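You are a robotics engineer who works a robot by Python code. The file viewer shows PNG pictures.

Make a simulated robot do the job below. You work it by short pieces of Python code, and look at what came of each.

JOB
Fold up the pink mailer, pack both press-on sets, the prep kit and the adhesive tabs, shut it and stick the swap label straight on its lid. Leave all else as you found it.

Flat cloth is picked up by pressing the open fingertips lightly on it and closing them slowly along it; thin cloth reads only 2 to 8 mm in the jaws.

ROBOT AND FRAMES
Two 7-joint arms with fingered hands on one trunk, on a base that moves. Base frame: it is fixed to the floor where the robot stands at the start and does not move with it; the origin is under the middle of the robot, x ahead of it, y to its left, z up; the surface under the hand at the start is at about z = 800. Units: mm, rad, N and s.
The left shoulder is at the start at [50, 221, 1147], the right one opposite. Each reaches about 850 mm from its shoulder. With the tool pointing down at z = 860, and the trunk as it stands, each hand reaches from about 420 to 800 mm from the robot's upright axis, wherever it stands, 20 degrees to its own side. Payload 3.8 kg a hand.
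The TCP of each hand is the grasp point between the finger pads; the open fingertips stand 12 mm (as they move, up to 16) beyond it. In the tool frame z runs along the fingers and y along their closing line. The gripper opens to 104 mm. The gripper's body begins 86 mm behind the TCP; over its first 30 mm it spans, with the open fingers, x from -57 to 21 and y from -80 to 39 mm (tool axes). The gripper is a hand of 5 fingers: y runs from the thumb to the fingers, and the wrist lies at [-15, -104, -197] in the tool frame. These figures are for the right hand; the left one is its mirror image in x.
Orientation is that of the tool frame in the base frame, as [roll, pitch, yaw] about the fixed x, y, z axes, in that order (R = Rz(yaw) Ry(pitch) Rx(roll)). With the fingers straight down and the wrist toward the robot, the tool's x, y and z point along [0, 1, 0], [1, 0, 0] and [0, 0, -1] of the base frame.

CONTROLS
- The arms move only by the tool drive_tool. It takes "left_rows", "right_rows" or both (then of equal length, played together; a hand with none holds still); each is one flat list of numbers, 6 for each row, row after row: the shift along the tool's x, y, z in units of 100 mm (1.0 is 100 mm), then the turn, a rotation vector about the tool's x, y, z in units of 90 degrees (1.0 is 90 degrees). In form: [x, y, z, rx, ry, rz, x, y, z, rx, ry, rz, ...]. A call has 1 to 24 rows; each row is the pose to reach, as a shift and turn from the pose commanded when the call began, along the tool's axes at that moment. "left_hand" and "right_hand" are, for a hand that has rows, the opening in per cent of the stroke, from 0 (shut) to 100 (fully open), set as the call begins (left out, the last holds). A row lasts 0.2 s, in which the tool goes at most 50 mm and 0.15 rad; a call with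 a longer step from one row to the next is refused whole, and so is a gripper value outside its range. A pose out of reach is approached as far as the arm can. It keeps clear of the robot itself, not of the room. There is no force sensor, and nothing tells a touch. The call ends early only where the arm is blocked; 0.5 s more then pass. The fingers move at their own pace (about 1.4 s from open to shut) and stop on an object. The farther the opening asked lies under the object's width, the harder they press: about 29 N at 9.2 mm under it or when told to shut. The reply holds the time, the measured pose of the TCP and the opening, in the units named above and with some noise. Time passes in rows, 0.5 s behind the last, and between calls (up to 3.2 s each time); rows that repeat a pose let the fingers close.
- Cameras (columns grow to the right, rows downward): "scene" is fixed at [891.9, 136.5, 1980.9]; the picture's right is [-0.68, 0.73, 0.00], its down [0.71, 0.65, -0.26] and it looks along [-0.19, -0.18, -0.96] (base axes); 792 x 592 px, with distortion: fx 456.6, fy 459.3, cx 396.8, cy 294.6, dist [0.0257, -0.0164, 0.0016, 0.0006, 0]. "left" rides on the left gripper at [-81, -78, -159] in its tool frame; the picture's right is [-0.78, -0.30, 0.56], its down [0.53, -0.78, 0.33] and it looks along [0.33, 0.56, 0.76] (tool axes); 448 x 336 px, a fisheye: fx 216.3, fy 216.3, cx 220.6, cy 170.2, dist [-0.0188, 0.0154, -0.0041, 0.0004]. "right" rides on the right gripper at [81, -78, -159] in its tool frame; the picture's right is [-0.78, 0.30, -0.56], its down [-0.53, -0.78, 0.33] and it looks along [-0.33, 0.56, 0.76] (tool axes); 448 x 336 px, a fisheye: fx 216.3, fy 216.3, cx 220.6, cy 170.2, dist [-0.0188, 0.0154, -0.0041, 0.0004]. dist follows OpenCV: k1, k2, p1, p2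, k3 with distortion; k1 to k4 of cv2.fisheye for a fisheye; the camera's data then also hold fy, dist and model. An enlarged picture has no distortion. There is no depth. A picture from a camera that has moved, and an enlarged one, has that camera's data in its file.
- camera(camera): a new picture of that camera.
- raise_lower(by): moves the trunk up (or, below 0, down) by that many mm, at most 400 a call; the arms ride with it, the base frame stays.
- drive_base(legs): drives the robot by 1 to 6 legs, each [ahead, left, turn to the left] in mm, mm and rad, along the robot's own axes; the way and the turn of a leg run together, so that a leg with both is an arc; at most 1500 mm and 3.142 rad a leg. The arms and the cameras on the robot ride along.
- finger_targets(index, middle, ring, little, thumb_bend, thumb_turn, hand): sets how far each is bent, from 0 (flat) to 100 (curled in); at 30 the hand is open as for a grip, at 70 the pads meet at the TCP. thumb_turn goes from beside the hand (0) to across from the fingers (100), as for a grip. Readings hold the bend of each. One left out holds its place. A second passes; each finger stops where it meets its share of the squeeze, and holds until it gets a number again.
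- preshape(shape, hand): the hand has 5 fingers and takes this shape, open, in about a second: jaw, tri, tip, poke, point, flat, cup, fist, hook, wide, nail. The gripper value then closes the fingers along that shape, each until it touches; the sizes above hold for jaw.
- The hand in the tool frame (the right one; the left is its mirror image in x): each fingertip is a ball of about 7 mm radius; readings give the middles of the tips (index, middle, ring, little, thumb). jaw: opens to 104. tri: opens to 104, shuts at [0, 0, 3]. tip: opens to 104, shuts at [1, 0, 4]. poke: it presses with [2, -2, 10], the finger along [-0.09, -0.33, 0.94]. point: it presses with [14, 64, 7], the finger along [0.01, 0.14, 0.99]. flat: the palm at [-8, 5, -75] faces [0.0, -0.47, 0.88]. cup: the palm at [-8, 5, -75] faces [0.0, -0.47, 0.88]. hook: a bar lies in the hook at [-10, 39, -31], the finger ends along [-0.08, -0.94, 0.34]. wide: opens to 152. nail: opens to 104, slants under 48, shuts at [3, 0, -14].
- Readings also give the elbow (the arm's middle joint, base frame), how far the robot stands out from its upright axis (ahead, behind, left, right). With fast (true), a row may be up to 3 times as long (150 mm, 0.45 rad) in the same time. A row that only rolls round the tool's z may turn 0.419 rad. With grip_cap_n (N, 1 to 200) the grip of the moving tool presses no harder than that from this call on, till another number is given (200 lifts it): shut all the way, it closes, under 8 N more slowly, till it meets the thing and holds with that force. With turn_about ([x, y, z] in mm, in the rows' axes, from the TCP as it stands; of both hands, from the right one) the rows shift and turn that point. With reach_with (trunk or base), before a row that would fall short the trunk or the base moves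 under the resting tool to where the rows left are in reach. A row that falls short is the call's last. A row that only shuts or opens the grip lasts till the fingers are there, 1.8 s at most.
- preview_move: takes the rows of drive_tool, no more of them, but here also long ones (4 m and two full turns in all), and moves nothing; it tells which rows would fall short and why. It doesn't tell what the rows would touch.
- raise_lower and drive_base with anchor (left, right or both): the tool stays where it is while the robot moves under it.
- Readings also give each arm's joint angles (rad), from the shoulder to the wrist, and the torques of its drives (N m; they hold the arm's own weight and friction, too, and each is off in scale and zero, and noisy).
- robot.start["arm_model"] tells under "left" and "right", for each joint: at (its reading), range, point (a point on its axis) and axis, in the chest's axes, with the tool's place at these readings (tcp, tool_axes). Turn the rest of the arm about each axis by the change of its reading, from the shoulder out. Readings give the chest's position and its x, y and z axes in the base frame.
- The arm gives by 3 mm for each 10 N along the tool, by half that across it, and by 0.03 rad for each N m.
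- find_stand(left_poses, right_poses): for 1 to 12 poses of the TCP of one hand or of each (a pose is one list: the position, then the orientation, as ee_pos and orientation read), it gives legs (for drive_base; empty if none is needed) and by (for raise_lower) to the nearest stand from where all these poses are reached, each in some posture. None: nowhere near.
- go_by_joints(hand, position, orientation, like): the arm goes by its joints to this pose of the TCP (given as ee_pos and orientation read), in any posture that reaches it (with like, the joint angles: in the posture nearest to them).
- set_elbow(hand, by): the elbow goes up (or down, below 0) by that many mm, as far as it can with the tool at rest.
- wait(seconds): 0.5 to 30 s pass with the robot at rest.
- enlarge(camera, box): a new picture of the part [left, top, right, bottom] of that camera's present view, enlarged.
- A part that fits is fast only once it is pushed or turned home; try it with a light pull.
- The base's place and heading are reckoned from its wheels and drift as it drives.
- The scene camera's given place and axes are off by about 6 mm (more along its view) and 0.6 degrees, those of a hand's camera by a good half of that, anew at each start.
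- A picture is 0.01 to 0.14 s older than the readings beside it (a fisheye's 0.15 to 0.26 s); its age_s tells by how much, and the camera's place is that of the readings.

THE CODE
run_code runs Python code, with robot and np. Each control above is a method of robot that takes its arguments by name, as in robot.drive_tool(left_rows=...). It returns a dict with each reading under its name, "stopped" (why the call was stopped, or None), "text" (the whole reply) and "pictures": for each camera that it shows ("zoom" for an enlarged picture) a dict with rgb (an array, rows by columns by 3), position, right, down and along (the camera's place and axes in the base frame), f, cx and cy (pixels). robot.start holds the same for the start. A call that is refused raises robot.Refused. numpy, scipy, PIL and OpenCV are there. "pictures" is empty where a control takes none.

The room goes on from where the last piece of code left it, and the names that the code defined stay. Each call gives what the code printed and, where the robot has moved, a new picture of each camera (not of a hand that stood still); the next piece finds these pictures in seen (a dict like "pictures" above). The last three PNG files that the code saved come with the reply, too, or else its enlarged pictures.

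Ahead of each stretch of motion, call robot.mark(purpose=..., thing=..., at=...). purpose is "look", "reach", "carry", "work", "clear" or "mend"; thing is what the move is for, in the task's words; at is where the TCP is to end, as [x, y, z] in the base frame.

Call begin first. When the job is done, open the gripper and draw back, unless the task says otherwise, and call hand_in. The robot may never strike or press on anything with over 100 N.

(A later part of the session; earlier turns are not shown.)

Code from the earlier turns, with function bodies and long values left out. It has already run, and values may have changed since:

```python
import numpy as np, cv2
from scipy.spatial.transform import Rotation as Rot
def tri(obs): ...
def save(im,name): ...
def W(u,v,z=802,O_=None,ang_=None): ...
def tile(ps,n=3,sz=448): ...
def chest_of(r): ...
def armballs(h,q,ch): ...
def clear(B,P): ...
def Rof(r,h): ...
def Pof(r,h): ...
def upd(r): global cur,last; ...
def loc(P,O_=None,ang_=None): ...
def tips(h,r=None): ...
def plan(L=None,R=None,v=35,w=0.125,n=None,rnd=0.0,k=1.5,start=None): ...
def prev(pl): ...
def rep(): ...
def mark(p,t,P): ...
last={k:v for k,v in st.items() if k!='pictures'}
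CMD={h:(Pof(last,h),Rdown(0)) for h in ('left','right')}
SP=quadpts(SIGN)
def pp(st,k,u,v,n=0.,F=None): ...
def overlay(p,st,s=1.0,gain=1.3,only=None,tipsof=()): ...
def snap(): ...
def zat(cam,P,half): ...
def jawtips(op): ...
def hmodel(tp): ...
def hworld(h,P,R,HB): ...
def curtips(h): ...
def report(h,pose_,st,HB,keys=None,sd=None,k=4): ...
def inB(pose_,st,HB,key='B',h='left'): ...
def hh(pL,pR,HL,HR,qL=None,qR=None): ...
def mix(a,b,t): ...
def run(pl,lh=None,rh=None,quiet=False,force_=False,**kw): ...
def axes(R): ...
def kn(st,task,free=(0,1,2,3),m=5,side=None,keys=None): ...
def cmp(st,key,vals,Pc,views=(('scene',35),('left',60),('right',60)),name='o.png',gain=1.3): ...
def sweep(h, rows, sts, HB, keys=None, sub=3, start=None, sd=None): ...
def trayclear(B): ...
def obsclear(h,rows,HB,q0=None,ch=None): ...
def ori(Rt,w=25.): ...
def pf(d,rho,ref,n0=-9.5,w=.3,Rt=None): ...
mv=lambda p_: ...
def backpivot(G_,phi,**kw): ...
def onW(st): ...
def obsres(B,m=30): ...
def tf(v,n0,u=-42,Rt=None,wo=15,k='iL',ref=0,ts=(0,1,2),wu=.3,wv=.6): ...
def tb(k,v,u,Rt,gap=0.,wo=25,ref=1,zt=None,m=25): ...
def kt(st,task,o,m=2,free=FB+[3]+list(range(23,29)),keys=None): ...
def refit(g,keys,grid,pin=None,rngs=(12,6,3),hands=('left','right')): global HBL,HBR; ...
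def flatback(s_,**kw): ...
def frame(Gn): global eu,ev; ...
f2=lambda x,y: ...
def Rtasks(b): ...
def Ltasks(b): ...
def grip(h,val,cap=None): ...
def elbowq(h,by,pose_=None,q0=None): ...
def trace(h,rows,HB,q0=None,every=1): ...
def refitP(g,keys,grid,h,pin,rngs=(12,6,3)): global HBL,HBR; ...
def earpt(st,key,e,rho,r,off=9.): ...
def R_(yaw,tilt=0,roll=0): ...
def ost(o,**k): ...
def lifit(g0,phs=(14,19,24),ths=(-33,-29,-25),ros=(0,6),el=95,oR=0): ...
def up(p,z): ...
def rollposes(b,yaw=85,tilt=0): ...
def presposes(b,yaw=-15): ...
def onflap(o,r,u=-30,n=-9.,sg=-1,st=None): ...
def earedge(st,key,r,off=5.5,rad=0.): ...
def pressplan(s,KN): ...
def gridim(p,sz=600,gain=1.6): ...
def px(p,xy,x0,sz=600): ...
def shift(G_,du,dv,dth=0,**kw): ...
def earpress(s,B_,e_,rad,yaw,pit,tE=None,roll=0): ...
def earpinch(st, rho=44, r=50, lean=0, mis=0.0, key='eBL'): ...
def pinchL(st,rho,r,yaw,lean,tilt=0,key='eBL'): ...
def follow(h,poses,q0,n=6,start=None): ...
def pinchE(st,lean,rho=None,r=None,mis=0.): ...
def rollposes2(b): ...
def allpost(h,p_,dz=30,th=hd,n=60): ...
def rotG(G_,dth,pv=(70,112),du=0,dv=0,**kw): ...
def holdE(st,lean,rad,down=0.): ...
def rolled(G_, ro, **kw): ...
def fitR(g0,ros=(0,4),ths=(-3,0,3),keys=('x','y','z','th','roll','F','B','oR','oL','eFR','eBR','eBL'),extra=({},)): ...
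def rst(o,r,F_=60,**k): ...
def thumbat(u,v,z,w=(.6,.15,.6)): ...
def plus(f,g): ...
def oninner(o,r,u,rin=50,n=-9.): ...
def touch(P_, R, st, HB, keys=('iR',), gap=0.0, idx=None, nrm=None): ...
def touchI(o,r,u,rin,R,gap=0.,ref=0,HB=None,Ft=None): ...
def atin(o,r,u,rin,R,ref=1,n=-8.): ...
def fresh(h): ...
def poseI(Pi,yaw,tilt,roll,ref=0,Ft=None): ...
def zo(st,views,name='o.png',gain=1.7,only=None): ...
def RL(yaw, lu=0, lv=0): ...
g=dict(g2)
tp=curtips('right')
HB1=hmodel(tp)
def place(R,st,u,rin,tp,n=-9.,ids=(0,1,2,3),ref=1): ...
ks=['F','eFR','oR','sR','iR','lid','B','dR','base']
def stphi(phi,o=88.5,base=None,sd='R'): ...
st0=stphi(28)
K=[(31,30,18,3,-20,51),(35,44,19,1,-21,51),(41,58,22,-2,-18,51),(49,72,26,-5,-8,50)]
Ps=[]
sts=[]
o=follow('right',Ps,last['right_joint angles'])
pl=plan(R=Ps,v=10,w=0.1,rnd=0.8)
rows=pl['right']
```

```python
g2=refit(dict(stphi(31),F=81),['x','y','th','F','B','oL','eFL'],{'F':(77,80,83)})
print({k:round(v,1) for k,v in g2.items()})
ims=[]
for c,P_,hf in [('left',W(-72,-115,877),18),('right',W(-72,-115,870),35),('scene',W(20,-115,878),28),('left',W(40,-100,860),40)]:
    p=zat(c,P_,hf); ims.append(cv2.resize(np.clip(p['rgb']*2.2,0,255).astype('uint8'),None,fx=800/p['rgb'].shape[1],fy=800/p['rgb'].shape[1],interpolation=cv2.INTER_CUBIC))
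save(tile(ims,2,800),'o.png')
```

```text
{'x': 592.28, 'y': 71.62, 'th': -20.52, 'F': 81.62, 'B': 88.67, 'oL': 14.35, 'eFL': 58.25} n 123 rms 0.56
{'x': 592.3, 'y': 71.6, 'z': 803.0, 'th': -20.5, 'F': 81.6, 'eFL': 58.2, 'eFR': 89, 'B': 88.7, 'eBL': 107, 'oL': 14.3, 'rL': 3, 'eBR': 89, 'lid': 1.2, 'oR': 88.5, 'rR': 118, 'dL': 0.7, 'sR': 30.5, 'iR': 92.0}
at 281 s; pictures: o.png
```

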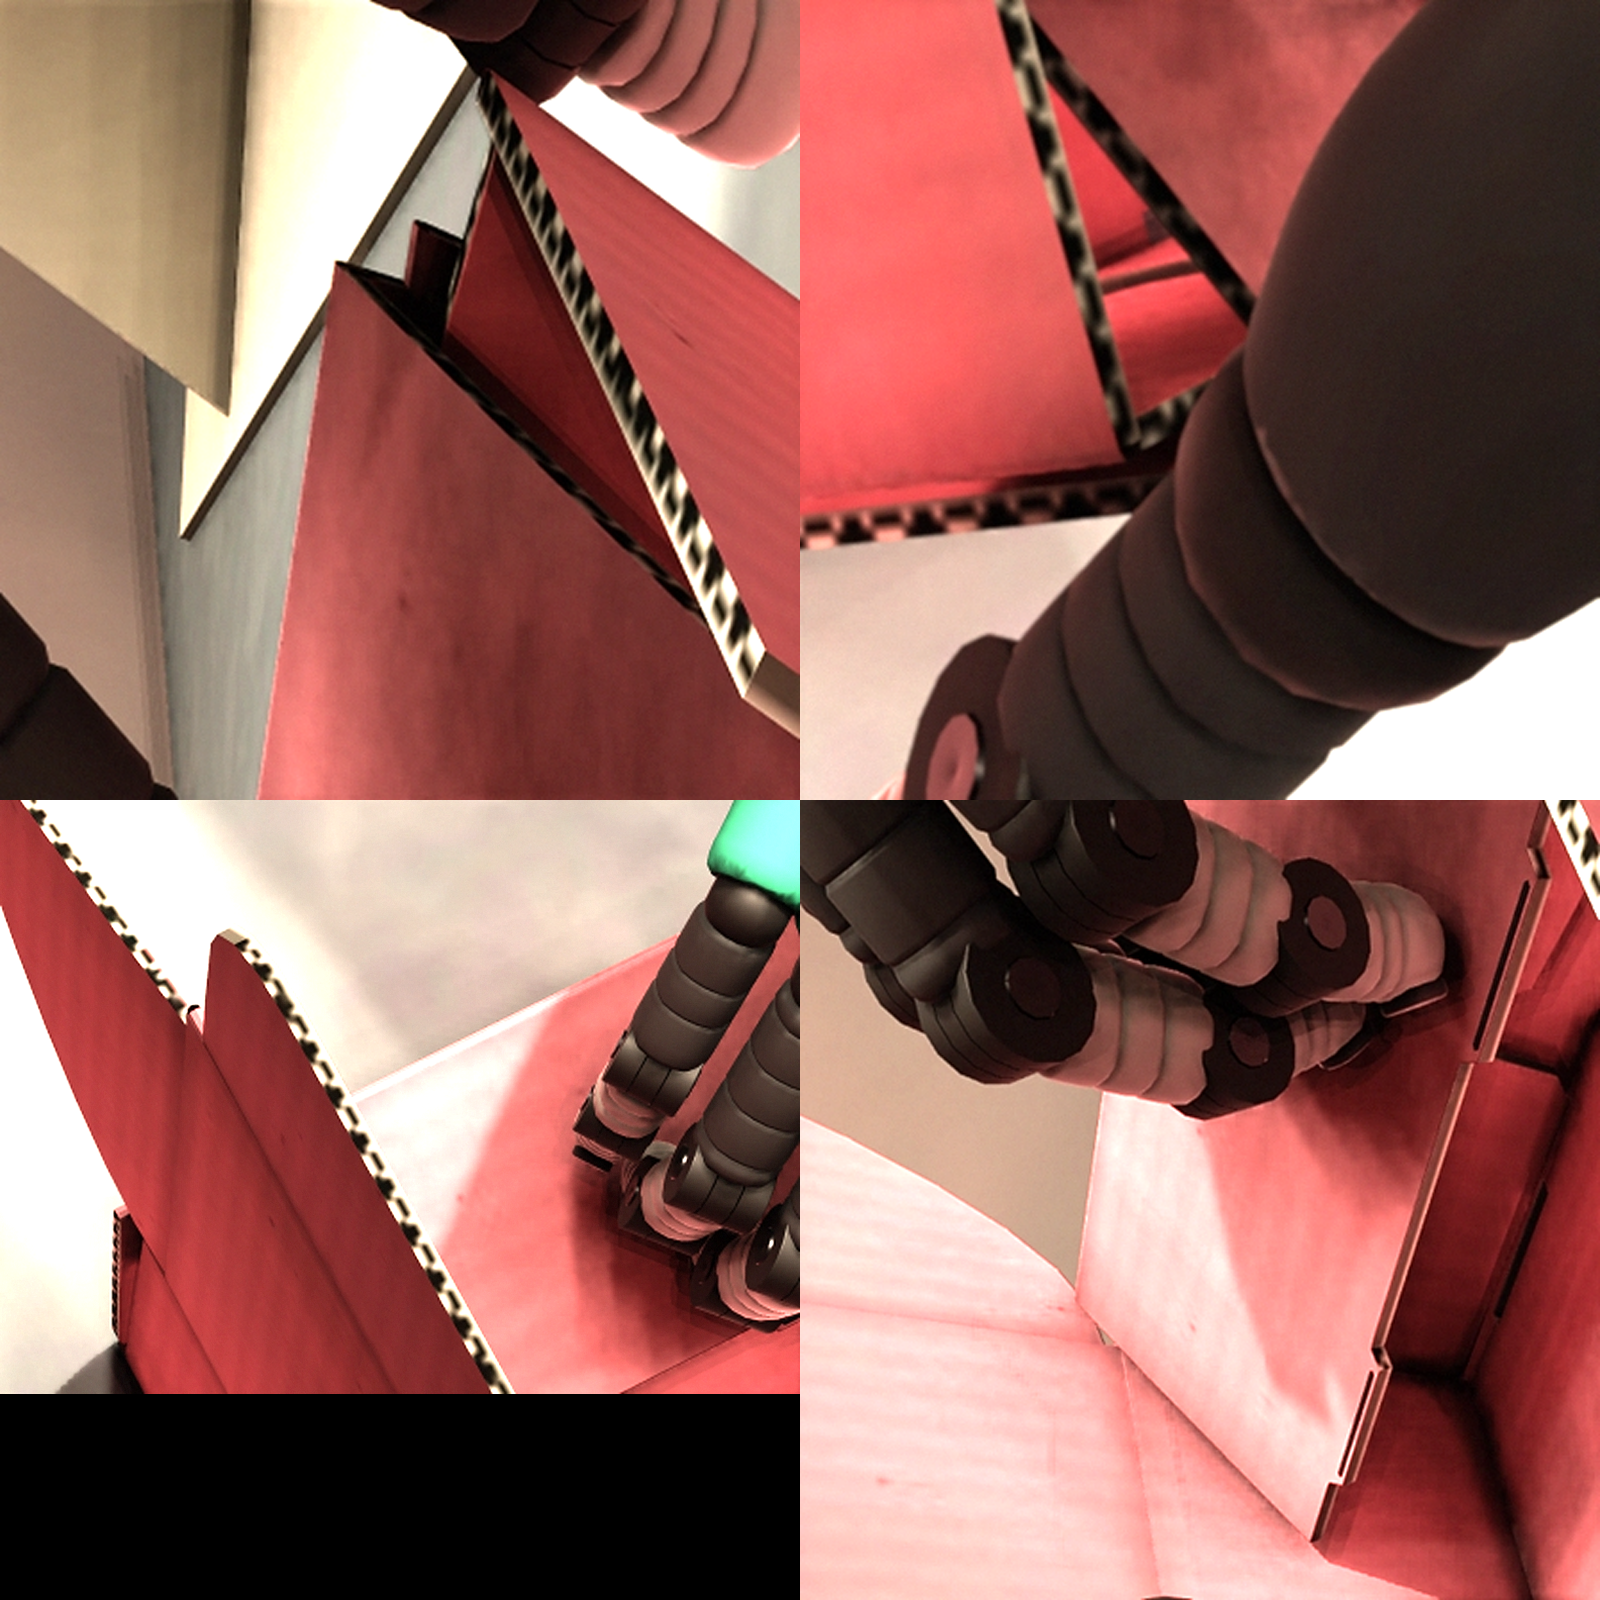

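```python
run({'right':rows[7:]})
print(fresh('right').round(1)); print(loc(tips('right')).round())
snap()
g2=refit(dict(stphi(46),F=81),['x','y','th','F','B','oL','eFL'],{'F':(77,80,83,86)})
print({k:round(v,1) for k,v in g2.items()})
zo(g2,[('scene',W(0,-20,860),75),('left',W(-20,-100,860),50),('right',W(-40,-80,870),90)])
```

```text
L loc [ 19.   97.8 839.9] dev [ 0.5  0.6 13.2] drot [-0.1 -0.5  0.2] open 0.2 q [ 0.72  1.24 -0.85  1.47  2.04 -0.78 -1.88] elb [ 293.  415. 1093.]
R loc [ -30.8 -100.6  848.9] dev [-2.5  0.8  1.9] drot [ 0.1 -0.3  0.2] open 87.9 q [ 1.69  0.03 -2.03  1.49 -2.42  0.61 -2.51] elb [ 239. -308. 1167.]
  sign clr 53 chest [-1.6, -0.0, 1182.8] t 282.5 stopped None
[[  5.6  28.3   3.3]
 [-12.3  30.6   3.4]
 [-29.1  23.5  -1. ]
 [-43.2  26.1 -12.9]
 [ -5.9 -73.   -4.7]]
[[ -26.  -72.  845.]
 [ -10.  -75.  853.]
 [   0.  -86.  864.]
 [   8.  -86.  881.]
 [ -48. -172.  852.]]
{'x': 590.87, 'y': 71.72, 'th': -20.73, 'F': 83.08, 'B': 88.38, 'oL': 13.77, 'eFL': 59.66} n 95 rms 0.70
{'x': 590.9, 'y': 71.7, 'z': 803.0, 'th': -20.7, 'F': 83.1, 'eFL': 59.7, 'eFR': 89, 'B': 88.4, 'eBL': 107, 'oL': 13.8, 'rL': 3, 'eBR': 89, 'lid': 1.2, 'oR': 88.5, 'rR': 118, 'dL': 0.7, 'sR': 45.5, 'iR': 92.0}
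at 283 s; pictures: scene, right, o.png
```

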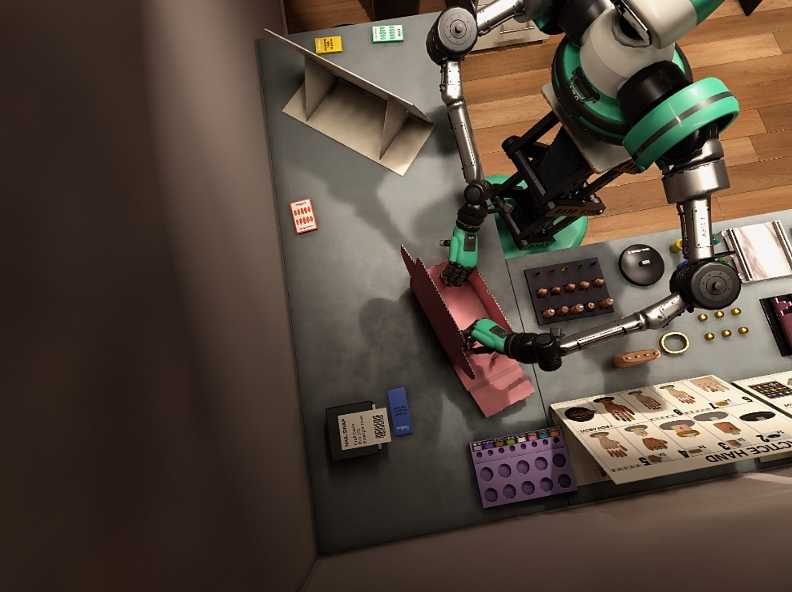

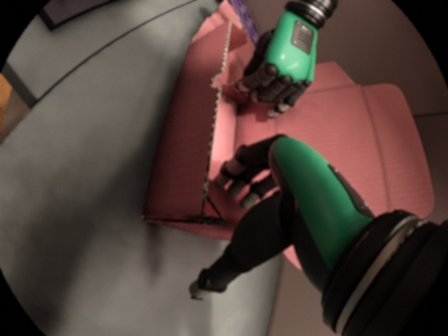

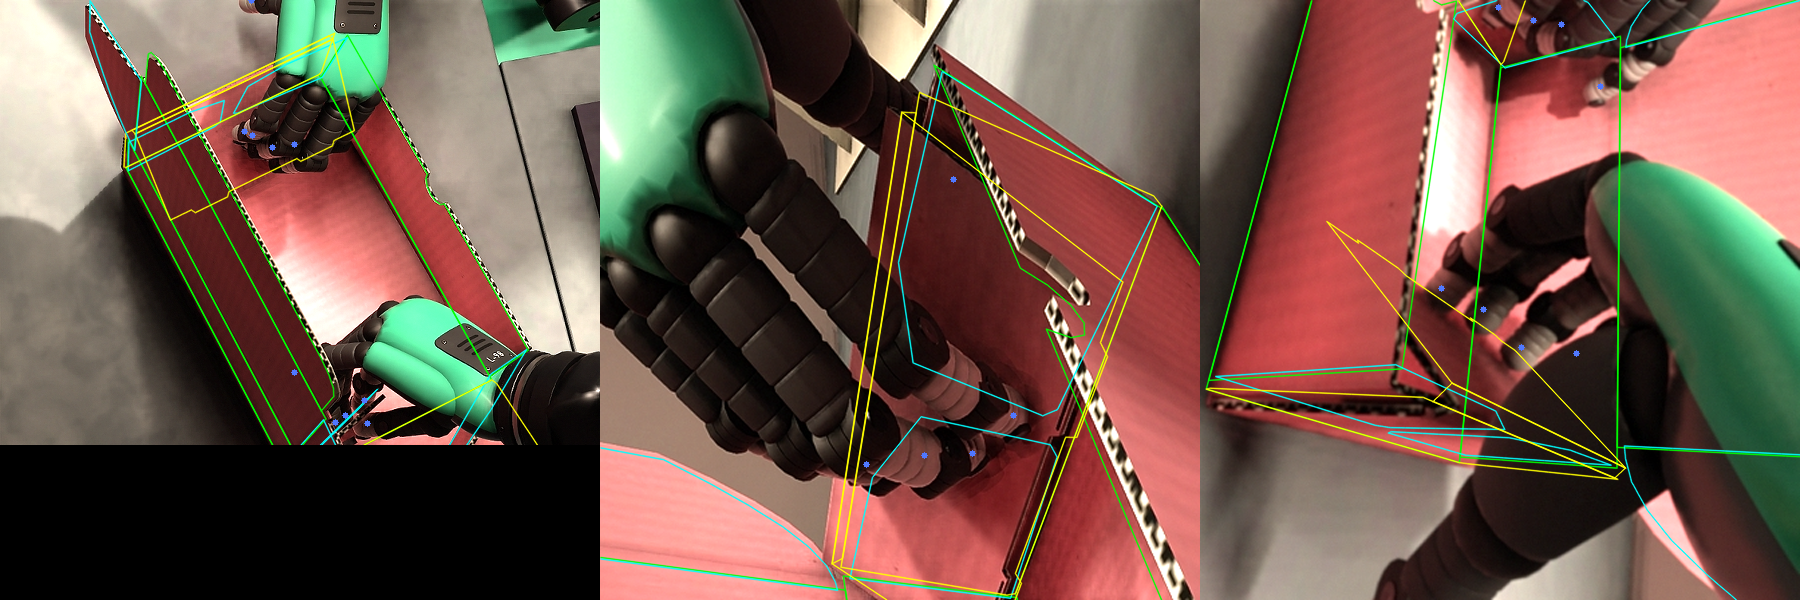

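```python
s=dict(g2); g=dict(g2); frame(g)
pF=(W(-24,-113.5,838),RL(76,26,-4))
HBs=hmodel(jawtips(9))
stF=dict(g,oR=90,sR=90,iR=90)
print(report('right',pF,stF,HBs,['F','oR','sR','iR','lid','B','dR','base'],k=10))
pl=plan(R=[pF],n=8); trace('right',pl['right'],HBs)
mark('work','right side wall of the pink mailer',pF[0])
run(pl,rh=0)
print(fresh('right').round(1)); print(loc(tips('right')).round())
snap()
zo(stF,[('scene',W(0,-20,860),75),('left',W(-20,-100,840),50),('right',W(-40,-80,870),90)])
```

```text
['3:iR -4', '2:iR -4', '4:oR -2', '1:iR -1', '28:iR -1', '0:iR 2', '34:oR 3', '22:iR 3', '31:sR 4', '27:sR 4']
['53(9)', '51(9)', '50(9)', '49(9)', '48(9)', '47(9)', '46(9)', '46(9)'] [ 1.7   0.05 -2.07  1.48 -2.37  0.53 -2.59] [ 234. -314. 1170.]
L loc [ 18.7  97.  839.6] dev [ 0.2 -0.1 12.9] drot [-0.  -0.7  0. ] open 0.2 q [ 0.72  1.24 -0.85  1.47  2.04 -0.78 -1.88] elb [ 293.  415. 1093.]
R loc [ -24.4 -110.   843.5] dev [-0.4  3.5  5.5] drot [ 0.4 -1.1  0.1] open 67.8 q [ 1.69  0.05 -2.05  1.5  -2.41  0.54 -2.56] elb [ 238. -316. 1170.]
  sign clr 46 chest [-2.6, -1.6, 1183.1] t 284.4 stopped None
[[  5.   27.7   3.2]
 [-12.   27.    2.6]
 [-27.5  22.6  -0. ]
 [-44.1  22.1 -13.1]
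 [ -0.6 -50.5   2.6]]
[[ -21.  -82.  840.]
 [  -7.  -86.  848.]
 [   4.  -94.  857.]
 [  13.  -97.  876.]
 [ -34. -160.  839.]]
at 285 s; pictures: scene, right, o.png
```

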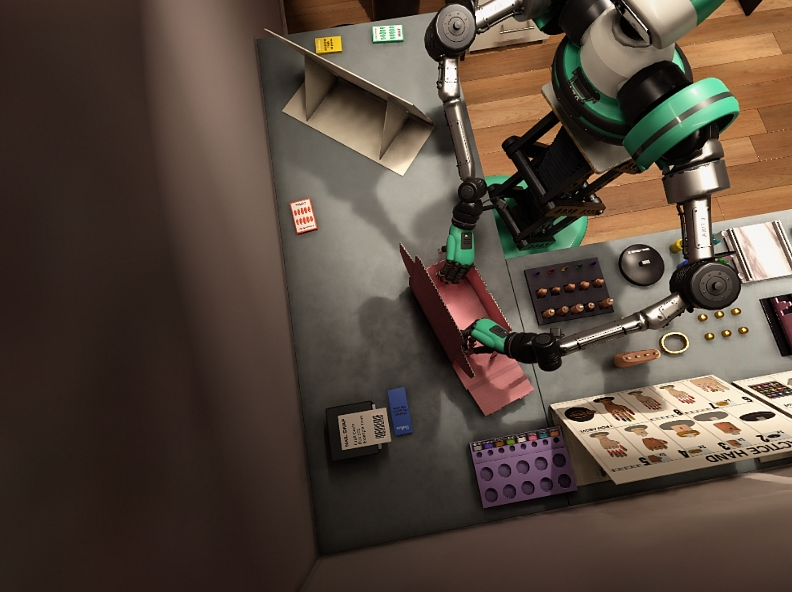

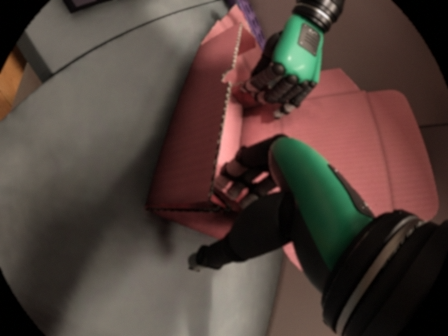

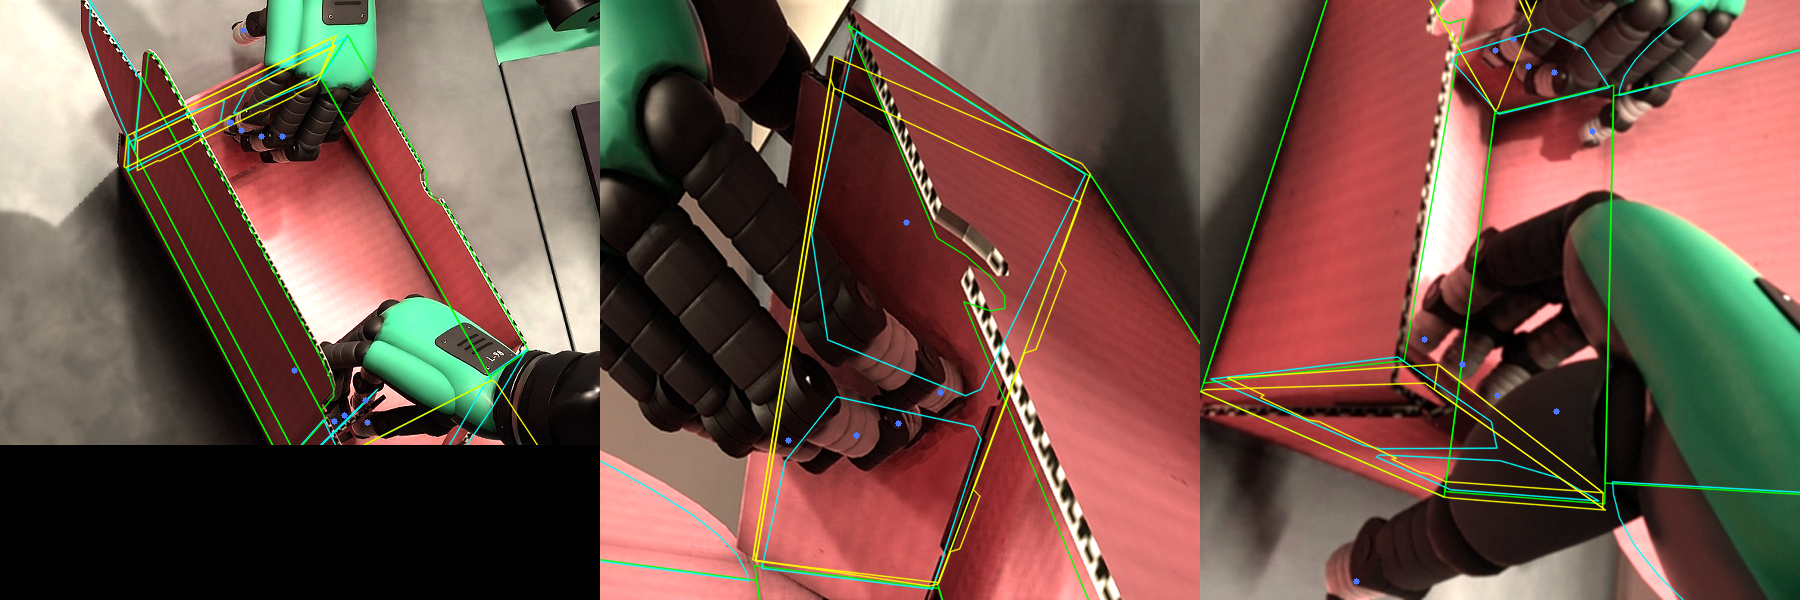

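```python
g2=refit(dict(stphi(58),F=82),['x','y','th','F','B','oL','eFL'],{'F':(80,83,86),'y':(g['y'],g['y']-3)})
print({k:round(v,1) for k,v in g2.items()})
frame(g2); print(loc(tips('right')).round())
ims=[]
for c,P_,hf in [('left',W(-72,-115,877),18),('right',W(-72,-115,870),28),('scene',W(20,-115,878),28),('left',W(60,-110,875),22)]:
    p=zat(c,P_,hf); ims.append(overlay(p,g2,800/p['rgb'].shape[1],gain=2.6,only=['oR','sR','iR','eFR','eBR']))
save(tile(ims,2,800),'o.png')
```

```text
{'x': 590.29, 'y': 67.21, 'th': -20.55, 'F': 83.61, 'B': 88.52, 'oL': 13.67, 'eFL': 56.22} n 137 rms 0.65
{'x': 590.3, 'y': 67.2, 'z': 803.0, 'th': -20.6, 'F': 83.6, 'eFL': 56.2, 'eFR': 89, 'B': 88.5, 'eBL': 107, 'oL': 13.7, 'rL': 3, 'eBR': 89, 'lid': 1.2, 'oR': 88.5, 'rR': 118, 'dL': 0.7, 'sR': 57.5, 'iR': 92.0}
[[ -23.  -78.  840.]
 [  -8.  -82.  848.]
 [   3.  -89.  857.]
 [  11.  -93.  876.]
 [ -35. -155.  839.]]
at 292 s; pictures: o.png
```

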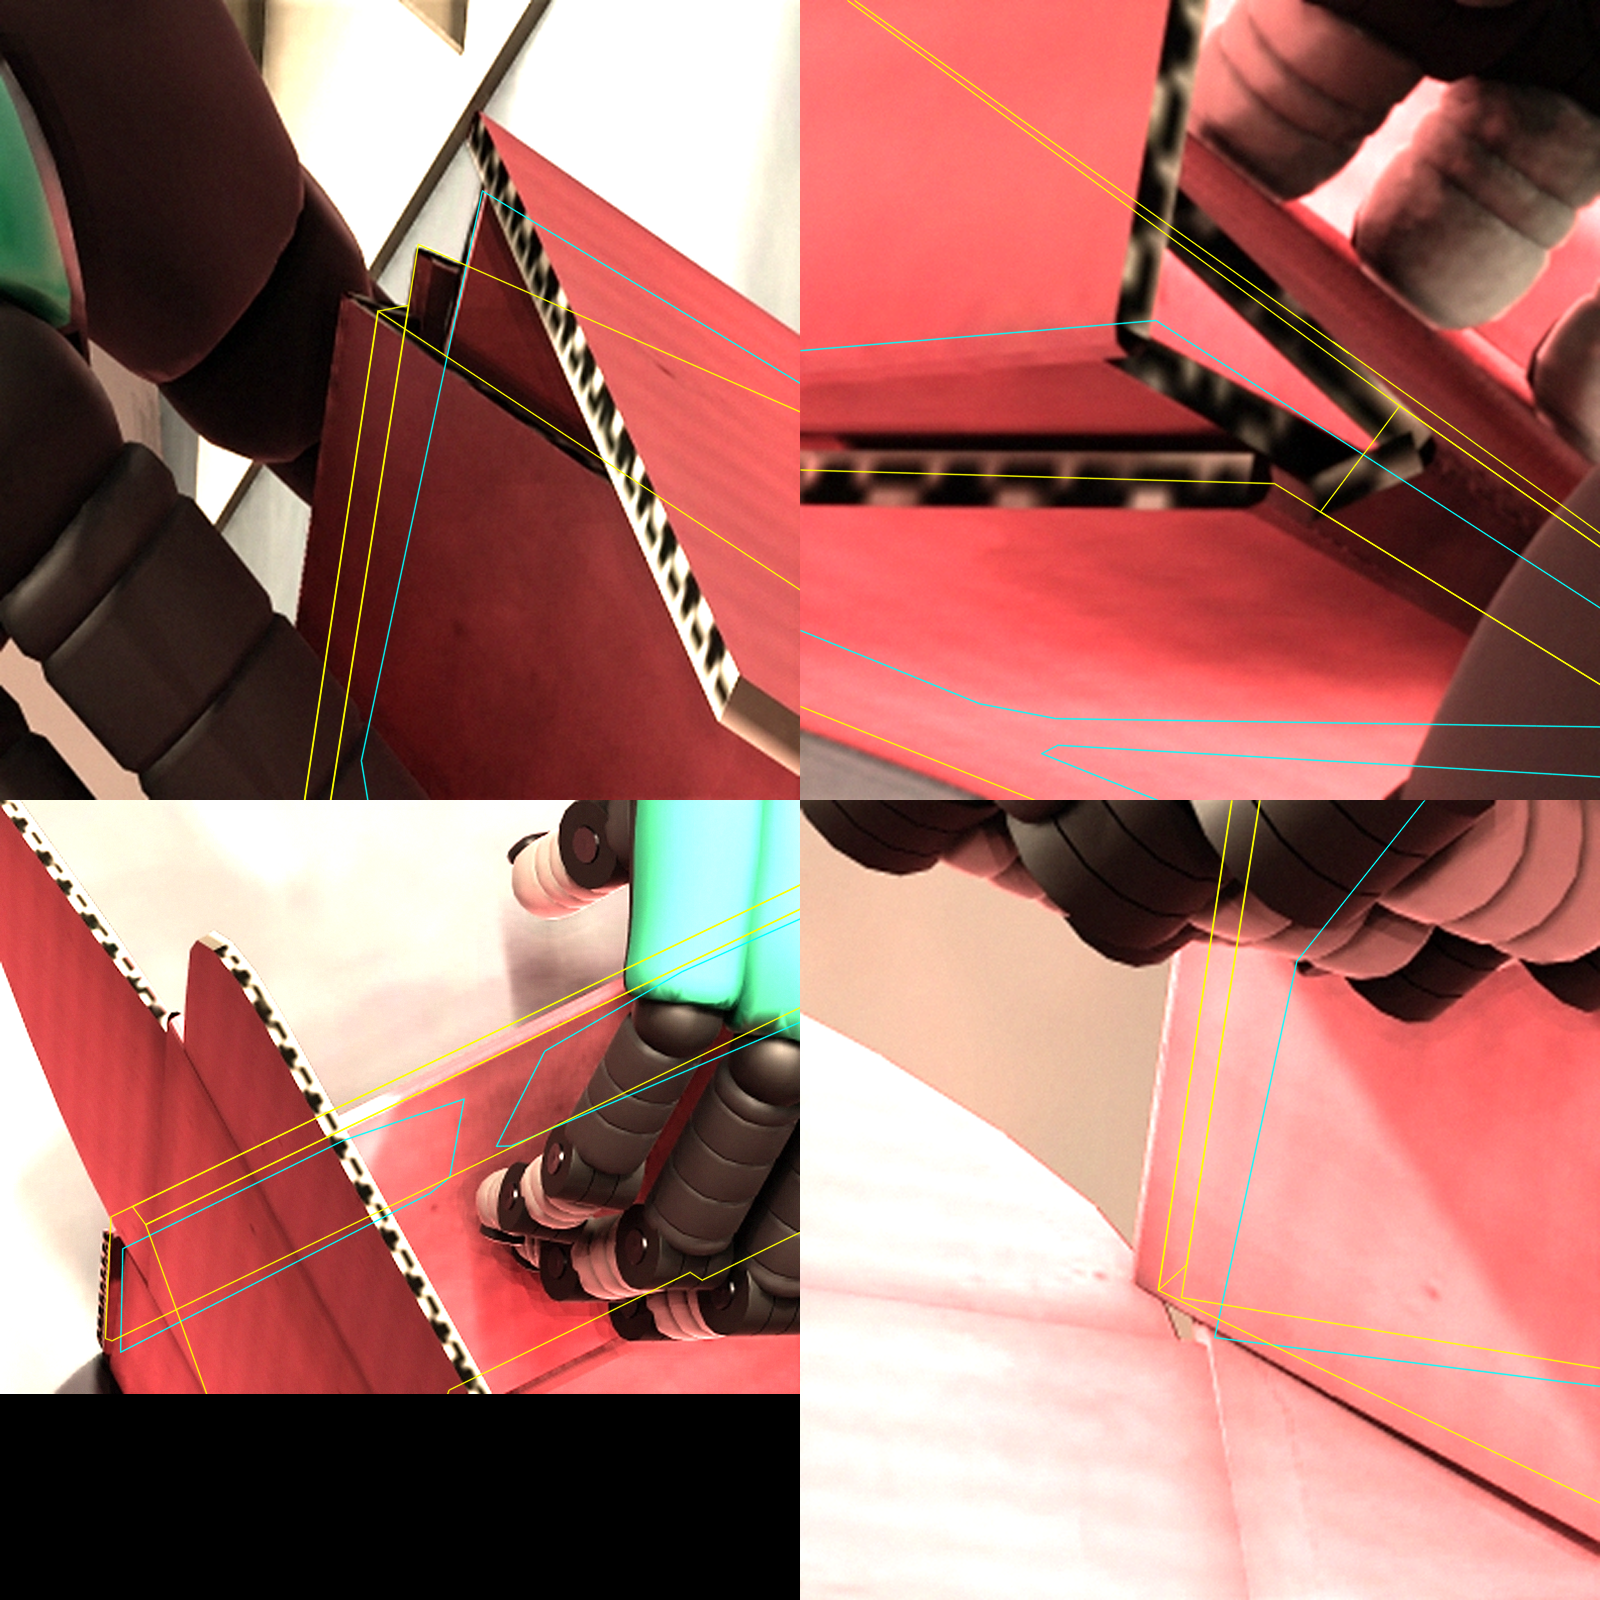

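```python
s=dict(g2); g=dict(g2); frame(g)
print(fresh('right').round(1)); print(loc(tips('right')).round())
r=upd(robot.finger_targets(thumb_bend=72,index=72,middle=72,ring=72,hand='right')); print(r['right_bend'],r['stopped'])
print(fresh('right').round(1)); print(loc(tips('right')).round()); rep()
snap()
stF=dict(g,oR=90,sR=90,iR=90)
zo(stF,[('scene',W(0,-20,860),75),('left',W(-20,-100,840),50),('right',W(-72,-115,860),50)])
```

```text
[[  5.   27.7   3.2]
 [-12.8  27.6   3. ]
 [-27.5  22.6  -0. ]
 [-44.1  22.1 -13.1]
 [ -0.6 -50.5   2.6]]
[[ -23.  -78.  840.]
 [  -7.  -82.  848.]
 [   3.  -89.  857.]
 [  11.  -93.  876.]
 [ -35. -155.  839.]]
[52.0, 52.0, 56.0, 60.0, 69.0, 100.0] None
[[  5.7  29.9   4.1]
 [-12.1  28.9   5. ]
 [-29.8  23.4   2.3]
 [-44.1  22.1 -13.1]
 [  1.4 -18.7   5.2]]
[[ -25.  -77.  840.]
 [  -9.  -82.  847.]
 [   4.  -91.  857.]
 [   9.  -95.  877.]
 [ -31. -126.  838.]]
L loc [ 19.3 100.8 839.9] dev [ 1.5 -0.7 13.2] drot [ 0.1 -0.7 -0. ] open 0.2 q [ 0.72  1.23 -0.85  1.46  2.04 -0.78 -1.89] elb [ 290.  413. 1091.]
R loc [ -27.8 -107.6  844.3] dev [-2.4  1.4  6.3] drot [ 0.2 -1.2  0.4] open 33.0 q [ 1.7   0.06 -2.06  1.51 -2.42  0.54 -2.56] elb [ 236. -319. 1169.]
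  sign clr 47 chest [-2.3, -0.6, 1184.3] t 294.9 stopped None
at 295 s; pictures: scene, right, o.png
```

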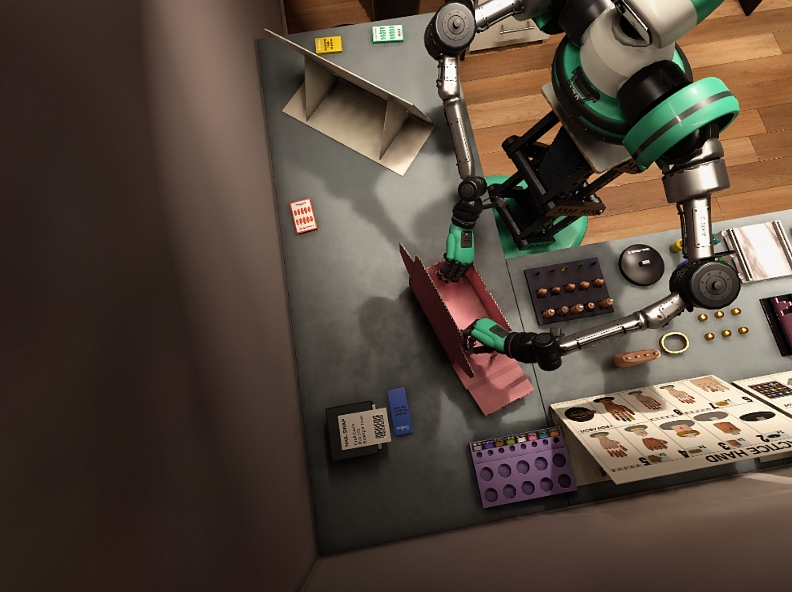

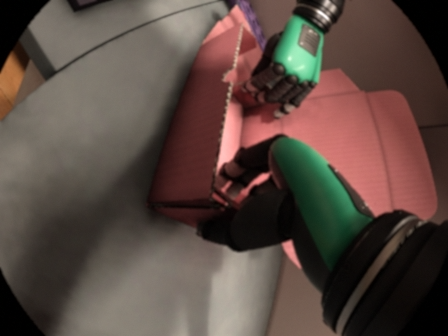

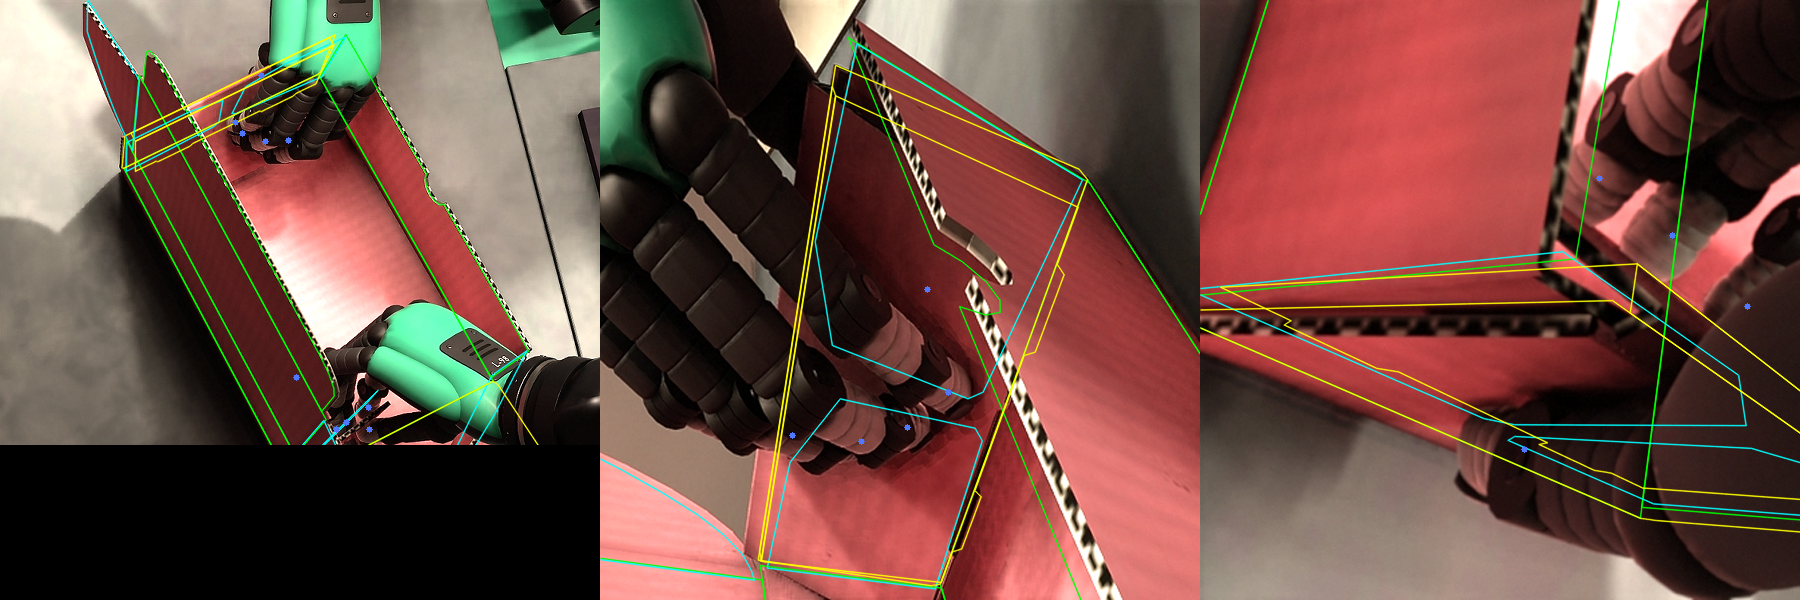

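```python
mark('mend','right side wall of the pink mailer',CMD['right'][0]+[0,0,20])
r=upd(robot.finger_targets(index=49,middle=49,ring=50,hand='right')); print(r['right_bend'],r['stopped'])
print(fresh('right').round(1)); print(loc(tips('right')).round())
run(plan(R=[up(CMD['right'],18)],v=7))
print(fresh('right').round(1)); print(loc(tips('right')).round())
snap()
def fold(st,name='o.png'):
    ims=[]
    for c,P_,hf in [('left',W(-72,-115,877),22),('right',W(-72,-115,870),32),('left',W(0,-100,850),55)]:
        p=zat(c,P_,hf); ims.append(overlay(p,st,640/p['rgb'].shape[1],gain=2.4,only=['oR','sR','iR','eFR','F']))
    save(tile(ims,3,640),name)
fold(dict(g,oR=89.5,sR=25,iR=105))
```

```text
[49.0, 49.0, 50.0, 60.0, 69.0, 99.0] None
[[  5.7  33.5   4.2]
 [-13.3  32.2   5.7]
 [-30.9  31.2   2. ]
 [-44.1  22.1 -13.1]
 [  2.3 -20.7   4.7]]
[[ -21.  -75.  835.]
 [  -4.  -81.  843.]
 [   9.  -85.  854.]
 [  12.  -96.  873.]
 [ -29. -129.  834.]]
L loc [ 19.4 100.7 839.8] dev [ 1.6 -0.8 13.1] drot [ 0.2 -0.6  0.1] open 0.2 q [ 0.72  1.24 -0.85  1.47  2.04 -0.78 -1.88] elb [ 291.  414. 1094.]
R loc [ -26.  -110.1  858.1] dev [-0.6 -1.1  2.1] drot [-0.2 -0.6 -0.1] open 39.1 q [ 1.74  0.07 -2.06  1.53 -2.35  0.55 -2.58] elb [ 235. -319. 1180.]
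  sign clr 54 chest [-1.8, -0.6, 1183.0] t 297.8 stopped None
[[  5.7  33.5   4.2]
 [-12.1  31.6   6.2]
 [-30.9  31.2   2. ]
 [-44.1  22.1 -13.1]
 [  2.1 -19.3   4.8]]
[[ -22.  -77.  853.]
 [  -6.  -82.  859.]
 [   9.  -87.  871.]
 [  11.  -97.  891.]
 [ -30. -129.  852.]]
at 298 s; pictures: scene, right, o.png
```

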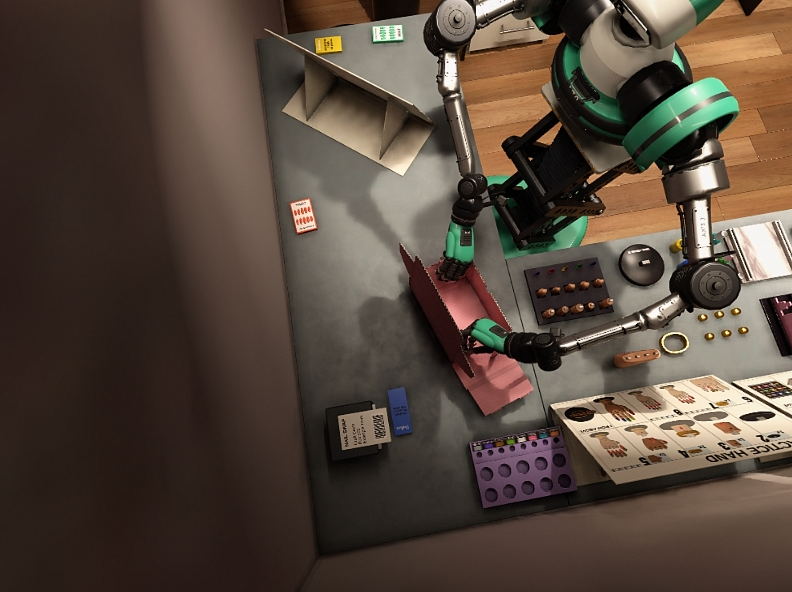

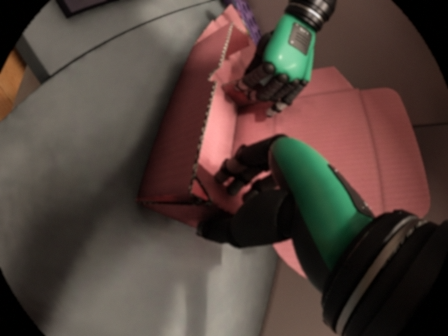

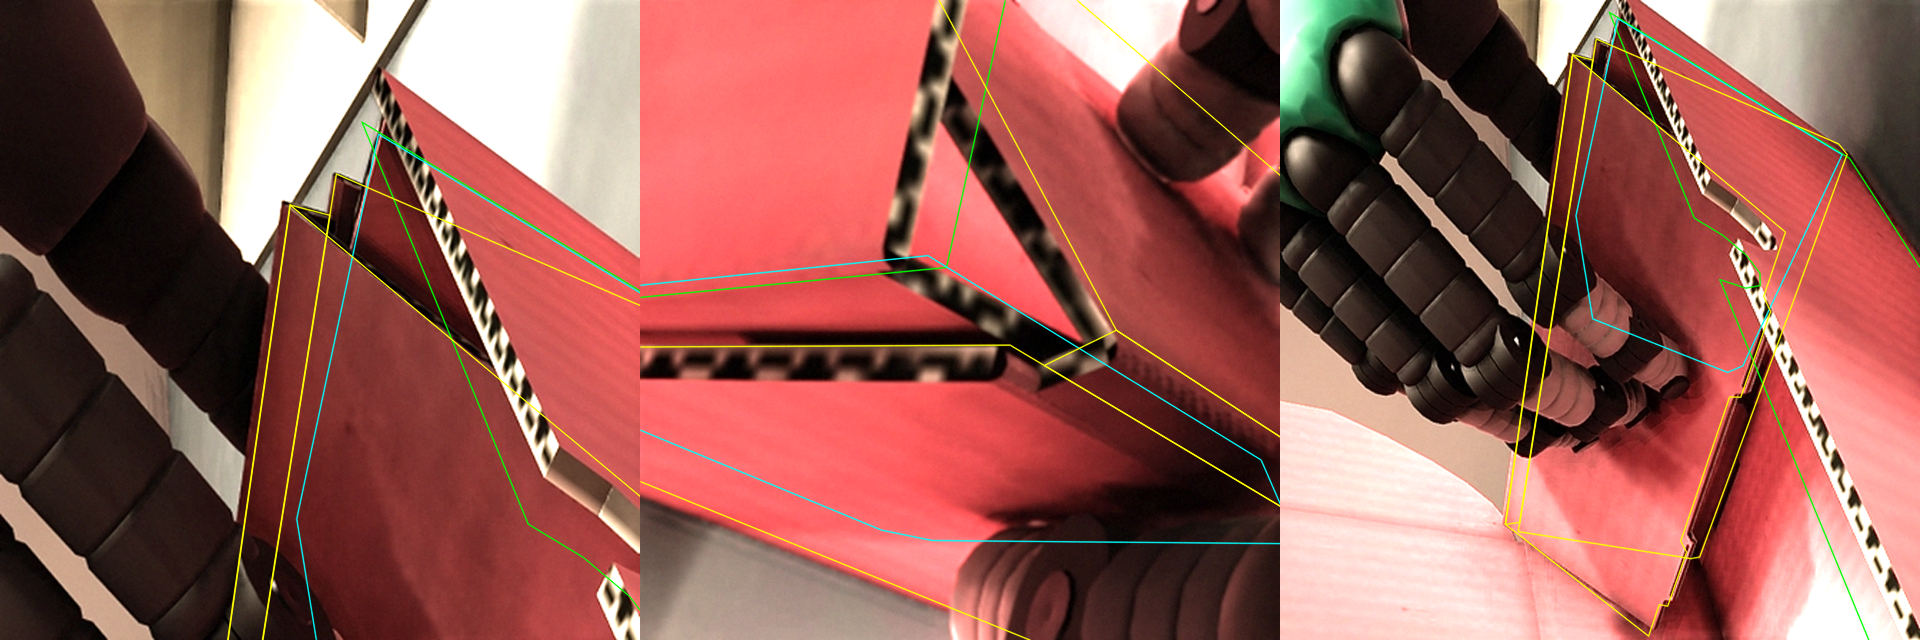

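```python
pL=zat('left',W(-72,-115,877),22); pR=zat('right',W(-72,-115,870),32)
kL=pL['rgb'].shape[1]/640; kR=pR['rgb'].shape[1]/640
def T2(a,b): 
    X,res=tri([(pL,np.array(a)*kL),(pR,(np.array(b)-[640,0])*kR)]); return loc(X).round(1),res
print('F top corner',T2((378,72),(895,262)))
print('outer top',T2((338,176),(1003,363)))
print('inner hinge',T2((286,204),(1110,350)))
for k,(u,v) in (('F',(-147.5,-116)),('oR',(-76,-192.5)),('sR',(-71.7,-198.5))): print(k,loc(pp(dict(g,oR=89.5,sR=25,iR=105),k,u,v)).round(1))
```

```text
F top corner (array([ -87.2, -117.3,  874.6]), array([0.4, 0.4]))
outer top (array([ -75.6, -120.3,  876.4]), array([0., 0.]))
inner hinge (array([ -71.4, -118.1,  882.4]), array([0.3, 0.3]))
F [ -82.6 -116.   875.5]
oR [ -76.  -119.1  877. ]
sR [ -71.7 -116.7  882.5]
at 298 s; pictures: 3168_zoom.png, 3170_zoom.png
```

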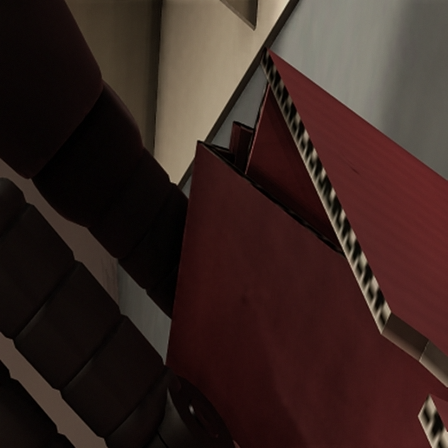

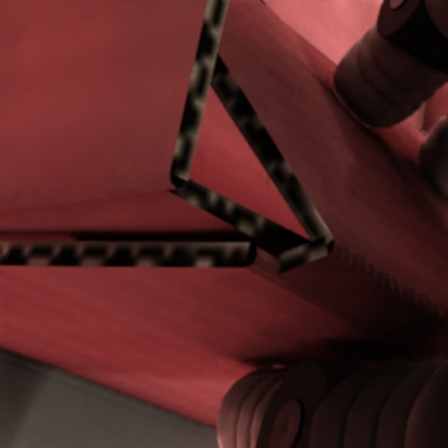

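```python
g=dict(g,F=79.7,oR=89,sR=23,iR=108); s=dict(g)
tp=curtips('right').copy(); tp[4]=[-6,-72,-4]; tp[3]=[-44,45,-14]
def stp(phi,sp,F_=79.7,o=89): return dict(g,F=F_,oR=o,sR=sp,iR=phi+180-o-sp,eFR=89.5,eBR=89.5)
HBo=hmodel(tp); tpc=tp.copy(); tpc[4]=[0,-36,2.5]; HBc=hmodel(tpc)
print(inB((Pof(last,'right'),Rof(last,'right')),stp(40,23),HBo,'iR','right').round(1))
K=[(40,64,22,-5,-16,48),(40,51,18,-7,-23,51),(40,38,15,-8,-22,54)]
Ps=[]
for phi,yw,lu,lv,u,rin in K:
    st=stp(phi,23); p_=place(RL(yw,lu,lv),st,u,rin,tp,n=-8); Ps.append(p_)
    print(phi,loc(p_[0]).round(),report('right',p_,st,HBo,ks,k=8)); print('   ',inB(p_,st,HBo,'iR','right').round().tolist(), loc(hworld('right',*p_,HBo)[4,:3]).round())
for a,b in zip([CMD['right']]+Ps,Ps): print(report('right',mix(a,b,.5),st,HBo,['F','oR','sR','eFR'],k=3))
for y in (-72,-60,-50,-42,-36,-30): print(y,loc(Ps[-1][0]+Ps[-1][1]@np.array([-1,y,1.5])).round())
st2=stp(62,55,87); p2=place(RL(40,15,-12),st2,-22,54,tp,n=-8); print(loc(p2[0]).round(),report('right',p2,st2,HBc,ks,k=8),inB(p2,st2,HBc,'iR','right').round().tolist(), loc(hworld('right',*p2,HBc)[4,:3]).round())
o=follow('right',Ps+[p2],last['right_joint angles']); print([x[:3] for x in o],o[-1][3].round(2))
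print(hh(CMD['left'],Ps[-1],hmodel(curtips('left')),HBo),hh(CMD['left'],p2,hmodel(curtips('left')),HBo))
```

```text
[[ -21.6 -248.8   -3.8]
 [  -5.7 -240.4   -4.8]
 [   8.6 -229.3  -11.4]
 [  15.9 -224.9  -34.8]
 [ -38.5 -163.3   57.2]]
40 [-41. -99. 856.] ['1:iR -1', '0:iR 1', '2:iR 2', '16:iR 10', '10:iR 11', '32:sR 12', '31:sR 12', '22:iR 13']
    [[-31.0, -256.0, -10.0], [-16.0, -247.0, -8.0], [-2.0, -234.0, -11.0], [8.0, -227.0, -33.0], [-67.0, -178.0, 52.0]] [ -67. -167.  856.]
40 [-53. -91. 855.] ['1:iR -1', '2:iR -1', '0:iR 4', '32:F 7', '33:F 8', '22:iR 10', '16:iR 10', '10:iR 14']
    [[-36.0, -261.0, -13.0], [-23.0, -249.0, -8.0], [-11.0, -235.0, -8.0], [2.0, -225.0, -27.0], [-93.0, -192.0, 44.0]] [ -93. -151.  853.]
40 [-55. -80. 855.] ['2:iR -1', '1:iR 1', '33:F 5', '0:iR 9', '22:iR 9', '32:F 9', '34:F 11', '16:iR 12']
    [[-32.0, -266.0, -18.0], [-22.0, -253.0, -10.0], [-12.0, -236.0, -8.0], [2.0, -224.0, -24.0], [-107.0, -209.0, 32.0]] [-107. -130.  852.]
['31:sR 14', '32:sR 18', '30:sR 22']
['32:oR 9', '33:oR 12', '31:sR 14']
['33:F 3', '32:F 7', '34:F 12']
-72 [-109. -127.  845.]
-60 [-100. -119.  846.]
-50 [ -92. -113.  848.]
-42 [ -86. -108.  849.]
-36 [ -81. -104.  849.]
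-30 [ -77. -100.  850.]
[-55. -88. 840.] ['4:F -5', '2:iR -1', '34:F -0', '33:F 3', '32:F 6', '1:iR 6', '22:iR 8', '31:F 10'] [[-32.0, -263.0, -26.0], [-22.0, -252.0, -15.0], [-12.0, -238.0, -8.0], [2.0, -221.0, -20.0], [-81.0, -240.0, 19.0]] [ -81. -113.  835.]
[(np.float64(0.0), np.float64(0.42), 54), (np.float64(0.0), np.float64(0.38), 66), (np.float64(0.0), np.float64(0.31), 65), (np.float64(0.0), np.float64(0.29), 65)] [ 1.57 -0.11 -1.92  1.43 -2.47  1.07 -2.06]
('d 81 L5 R7', [-29.0, 62.0, 886.0], [-38.0, -39.0, 900.0]) ('d 83 L5 R6', [-29.0, 62.0, 886.0], [-46.0, -41.0, 896.0])
at 298 s; pictures: none, as the robot has not moved
```

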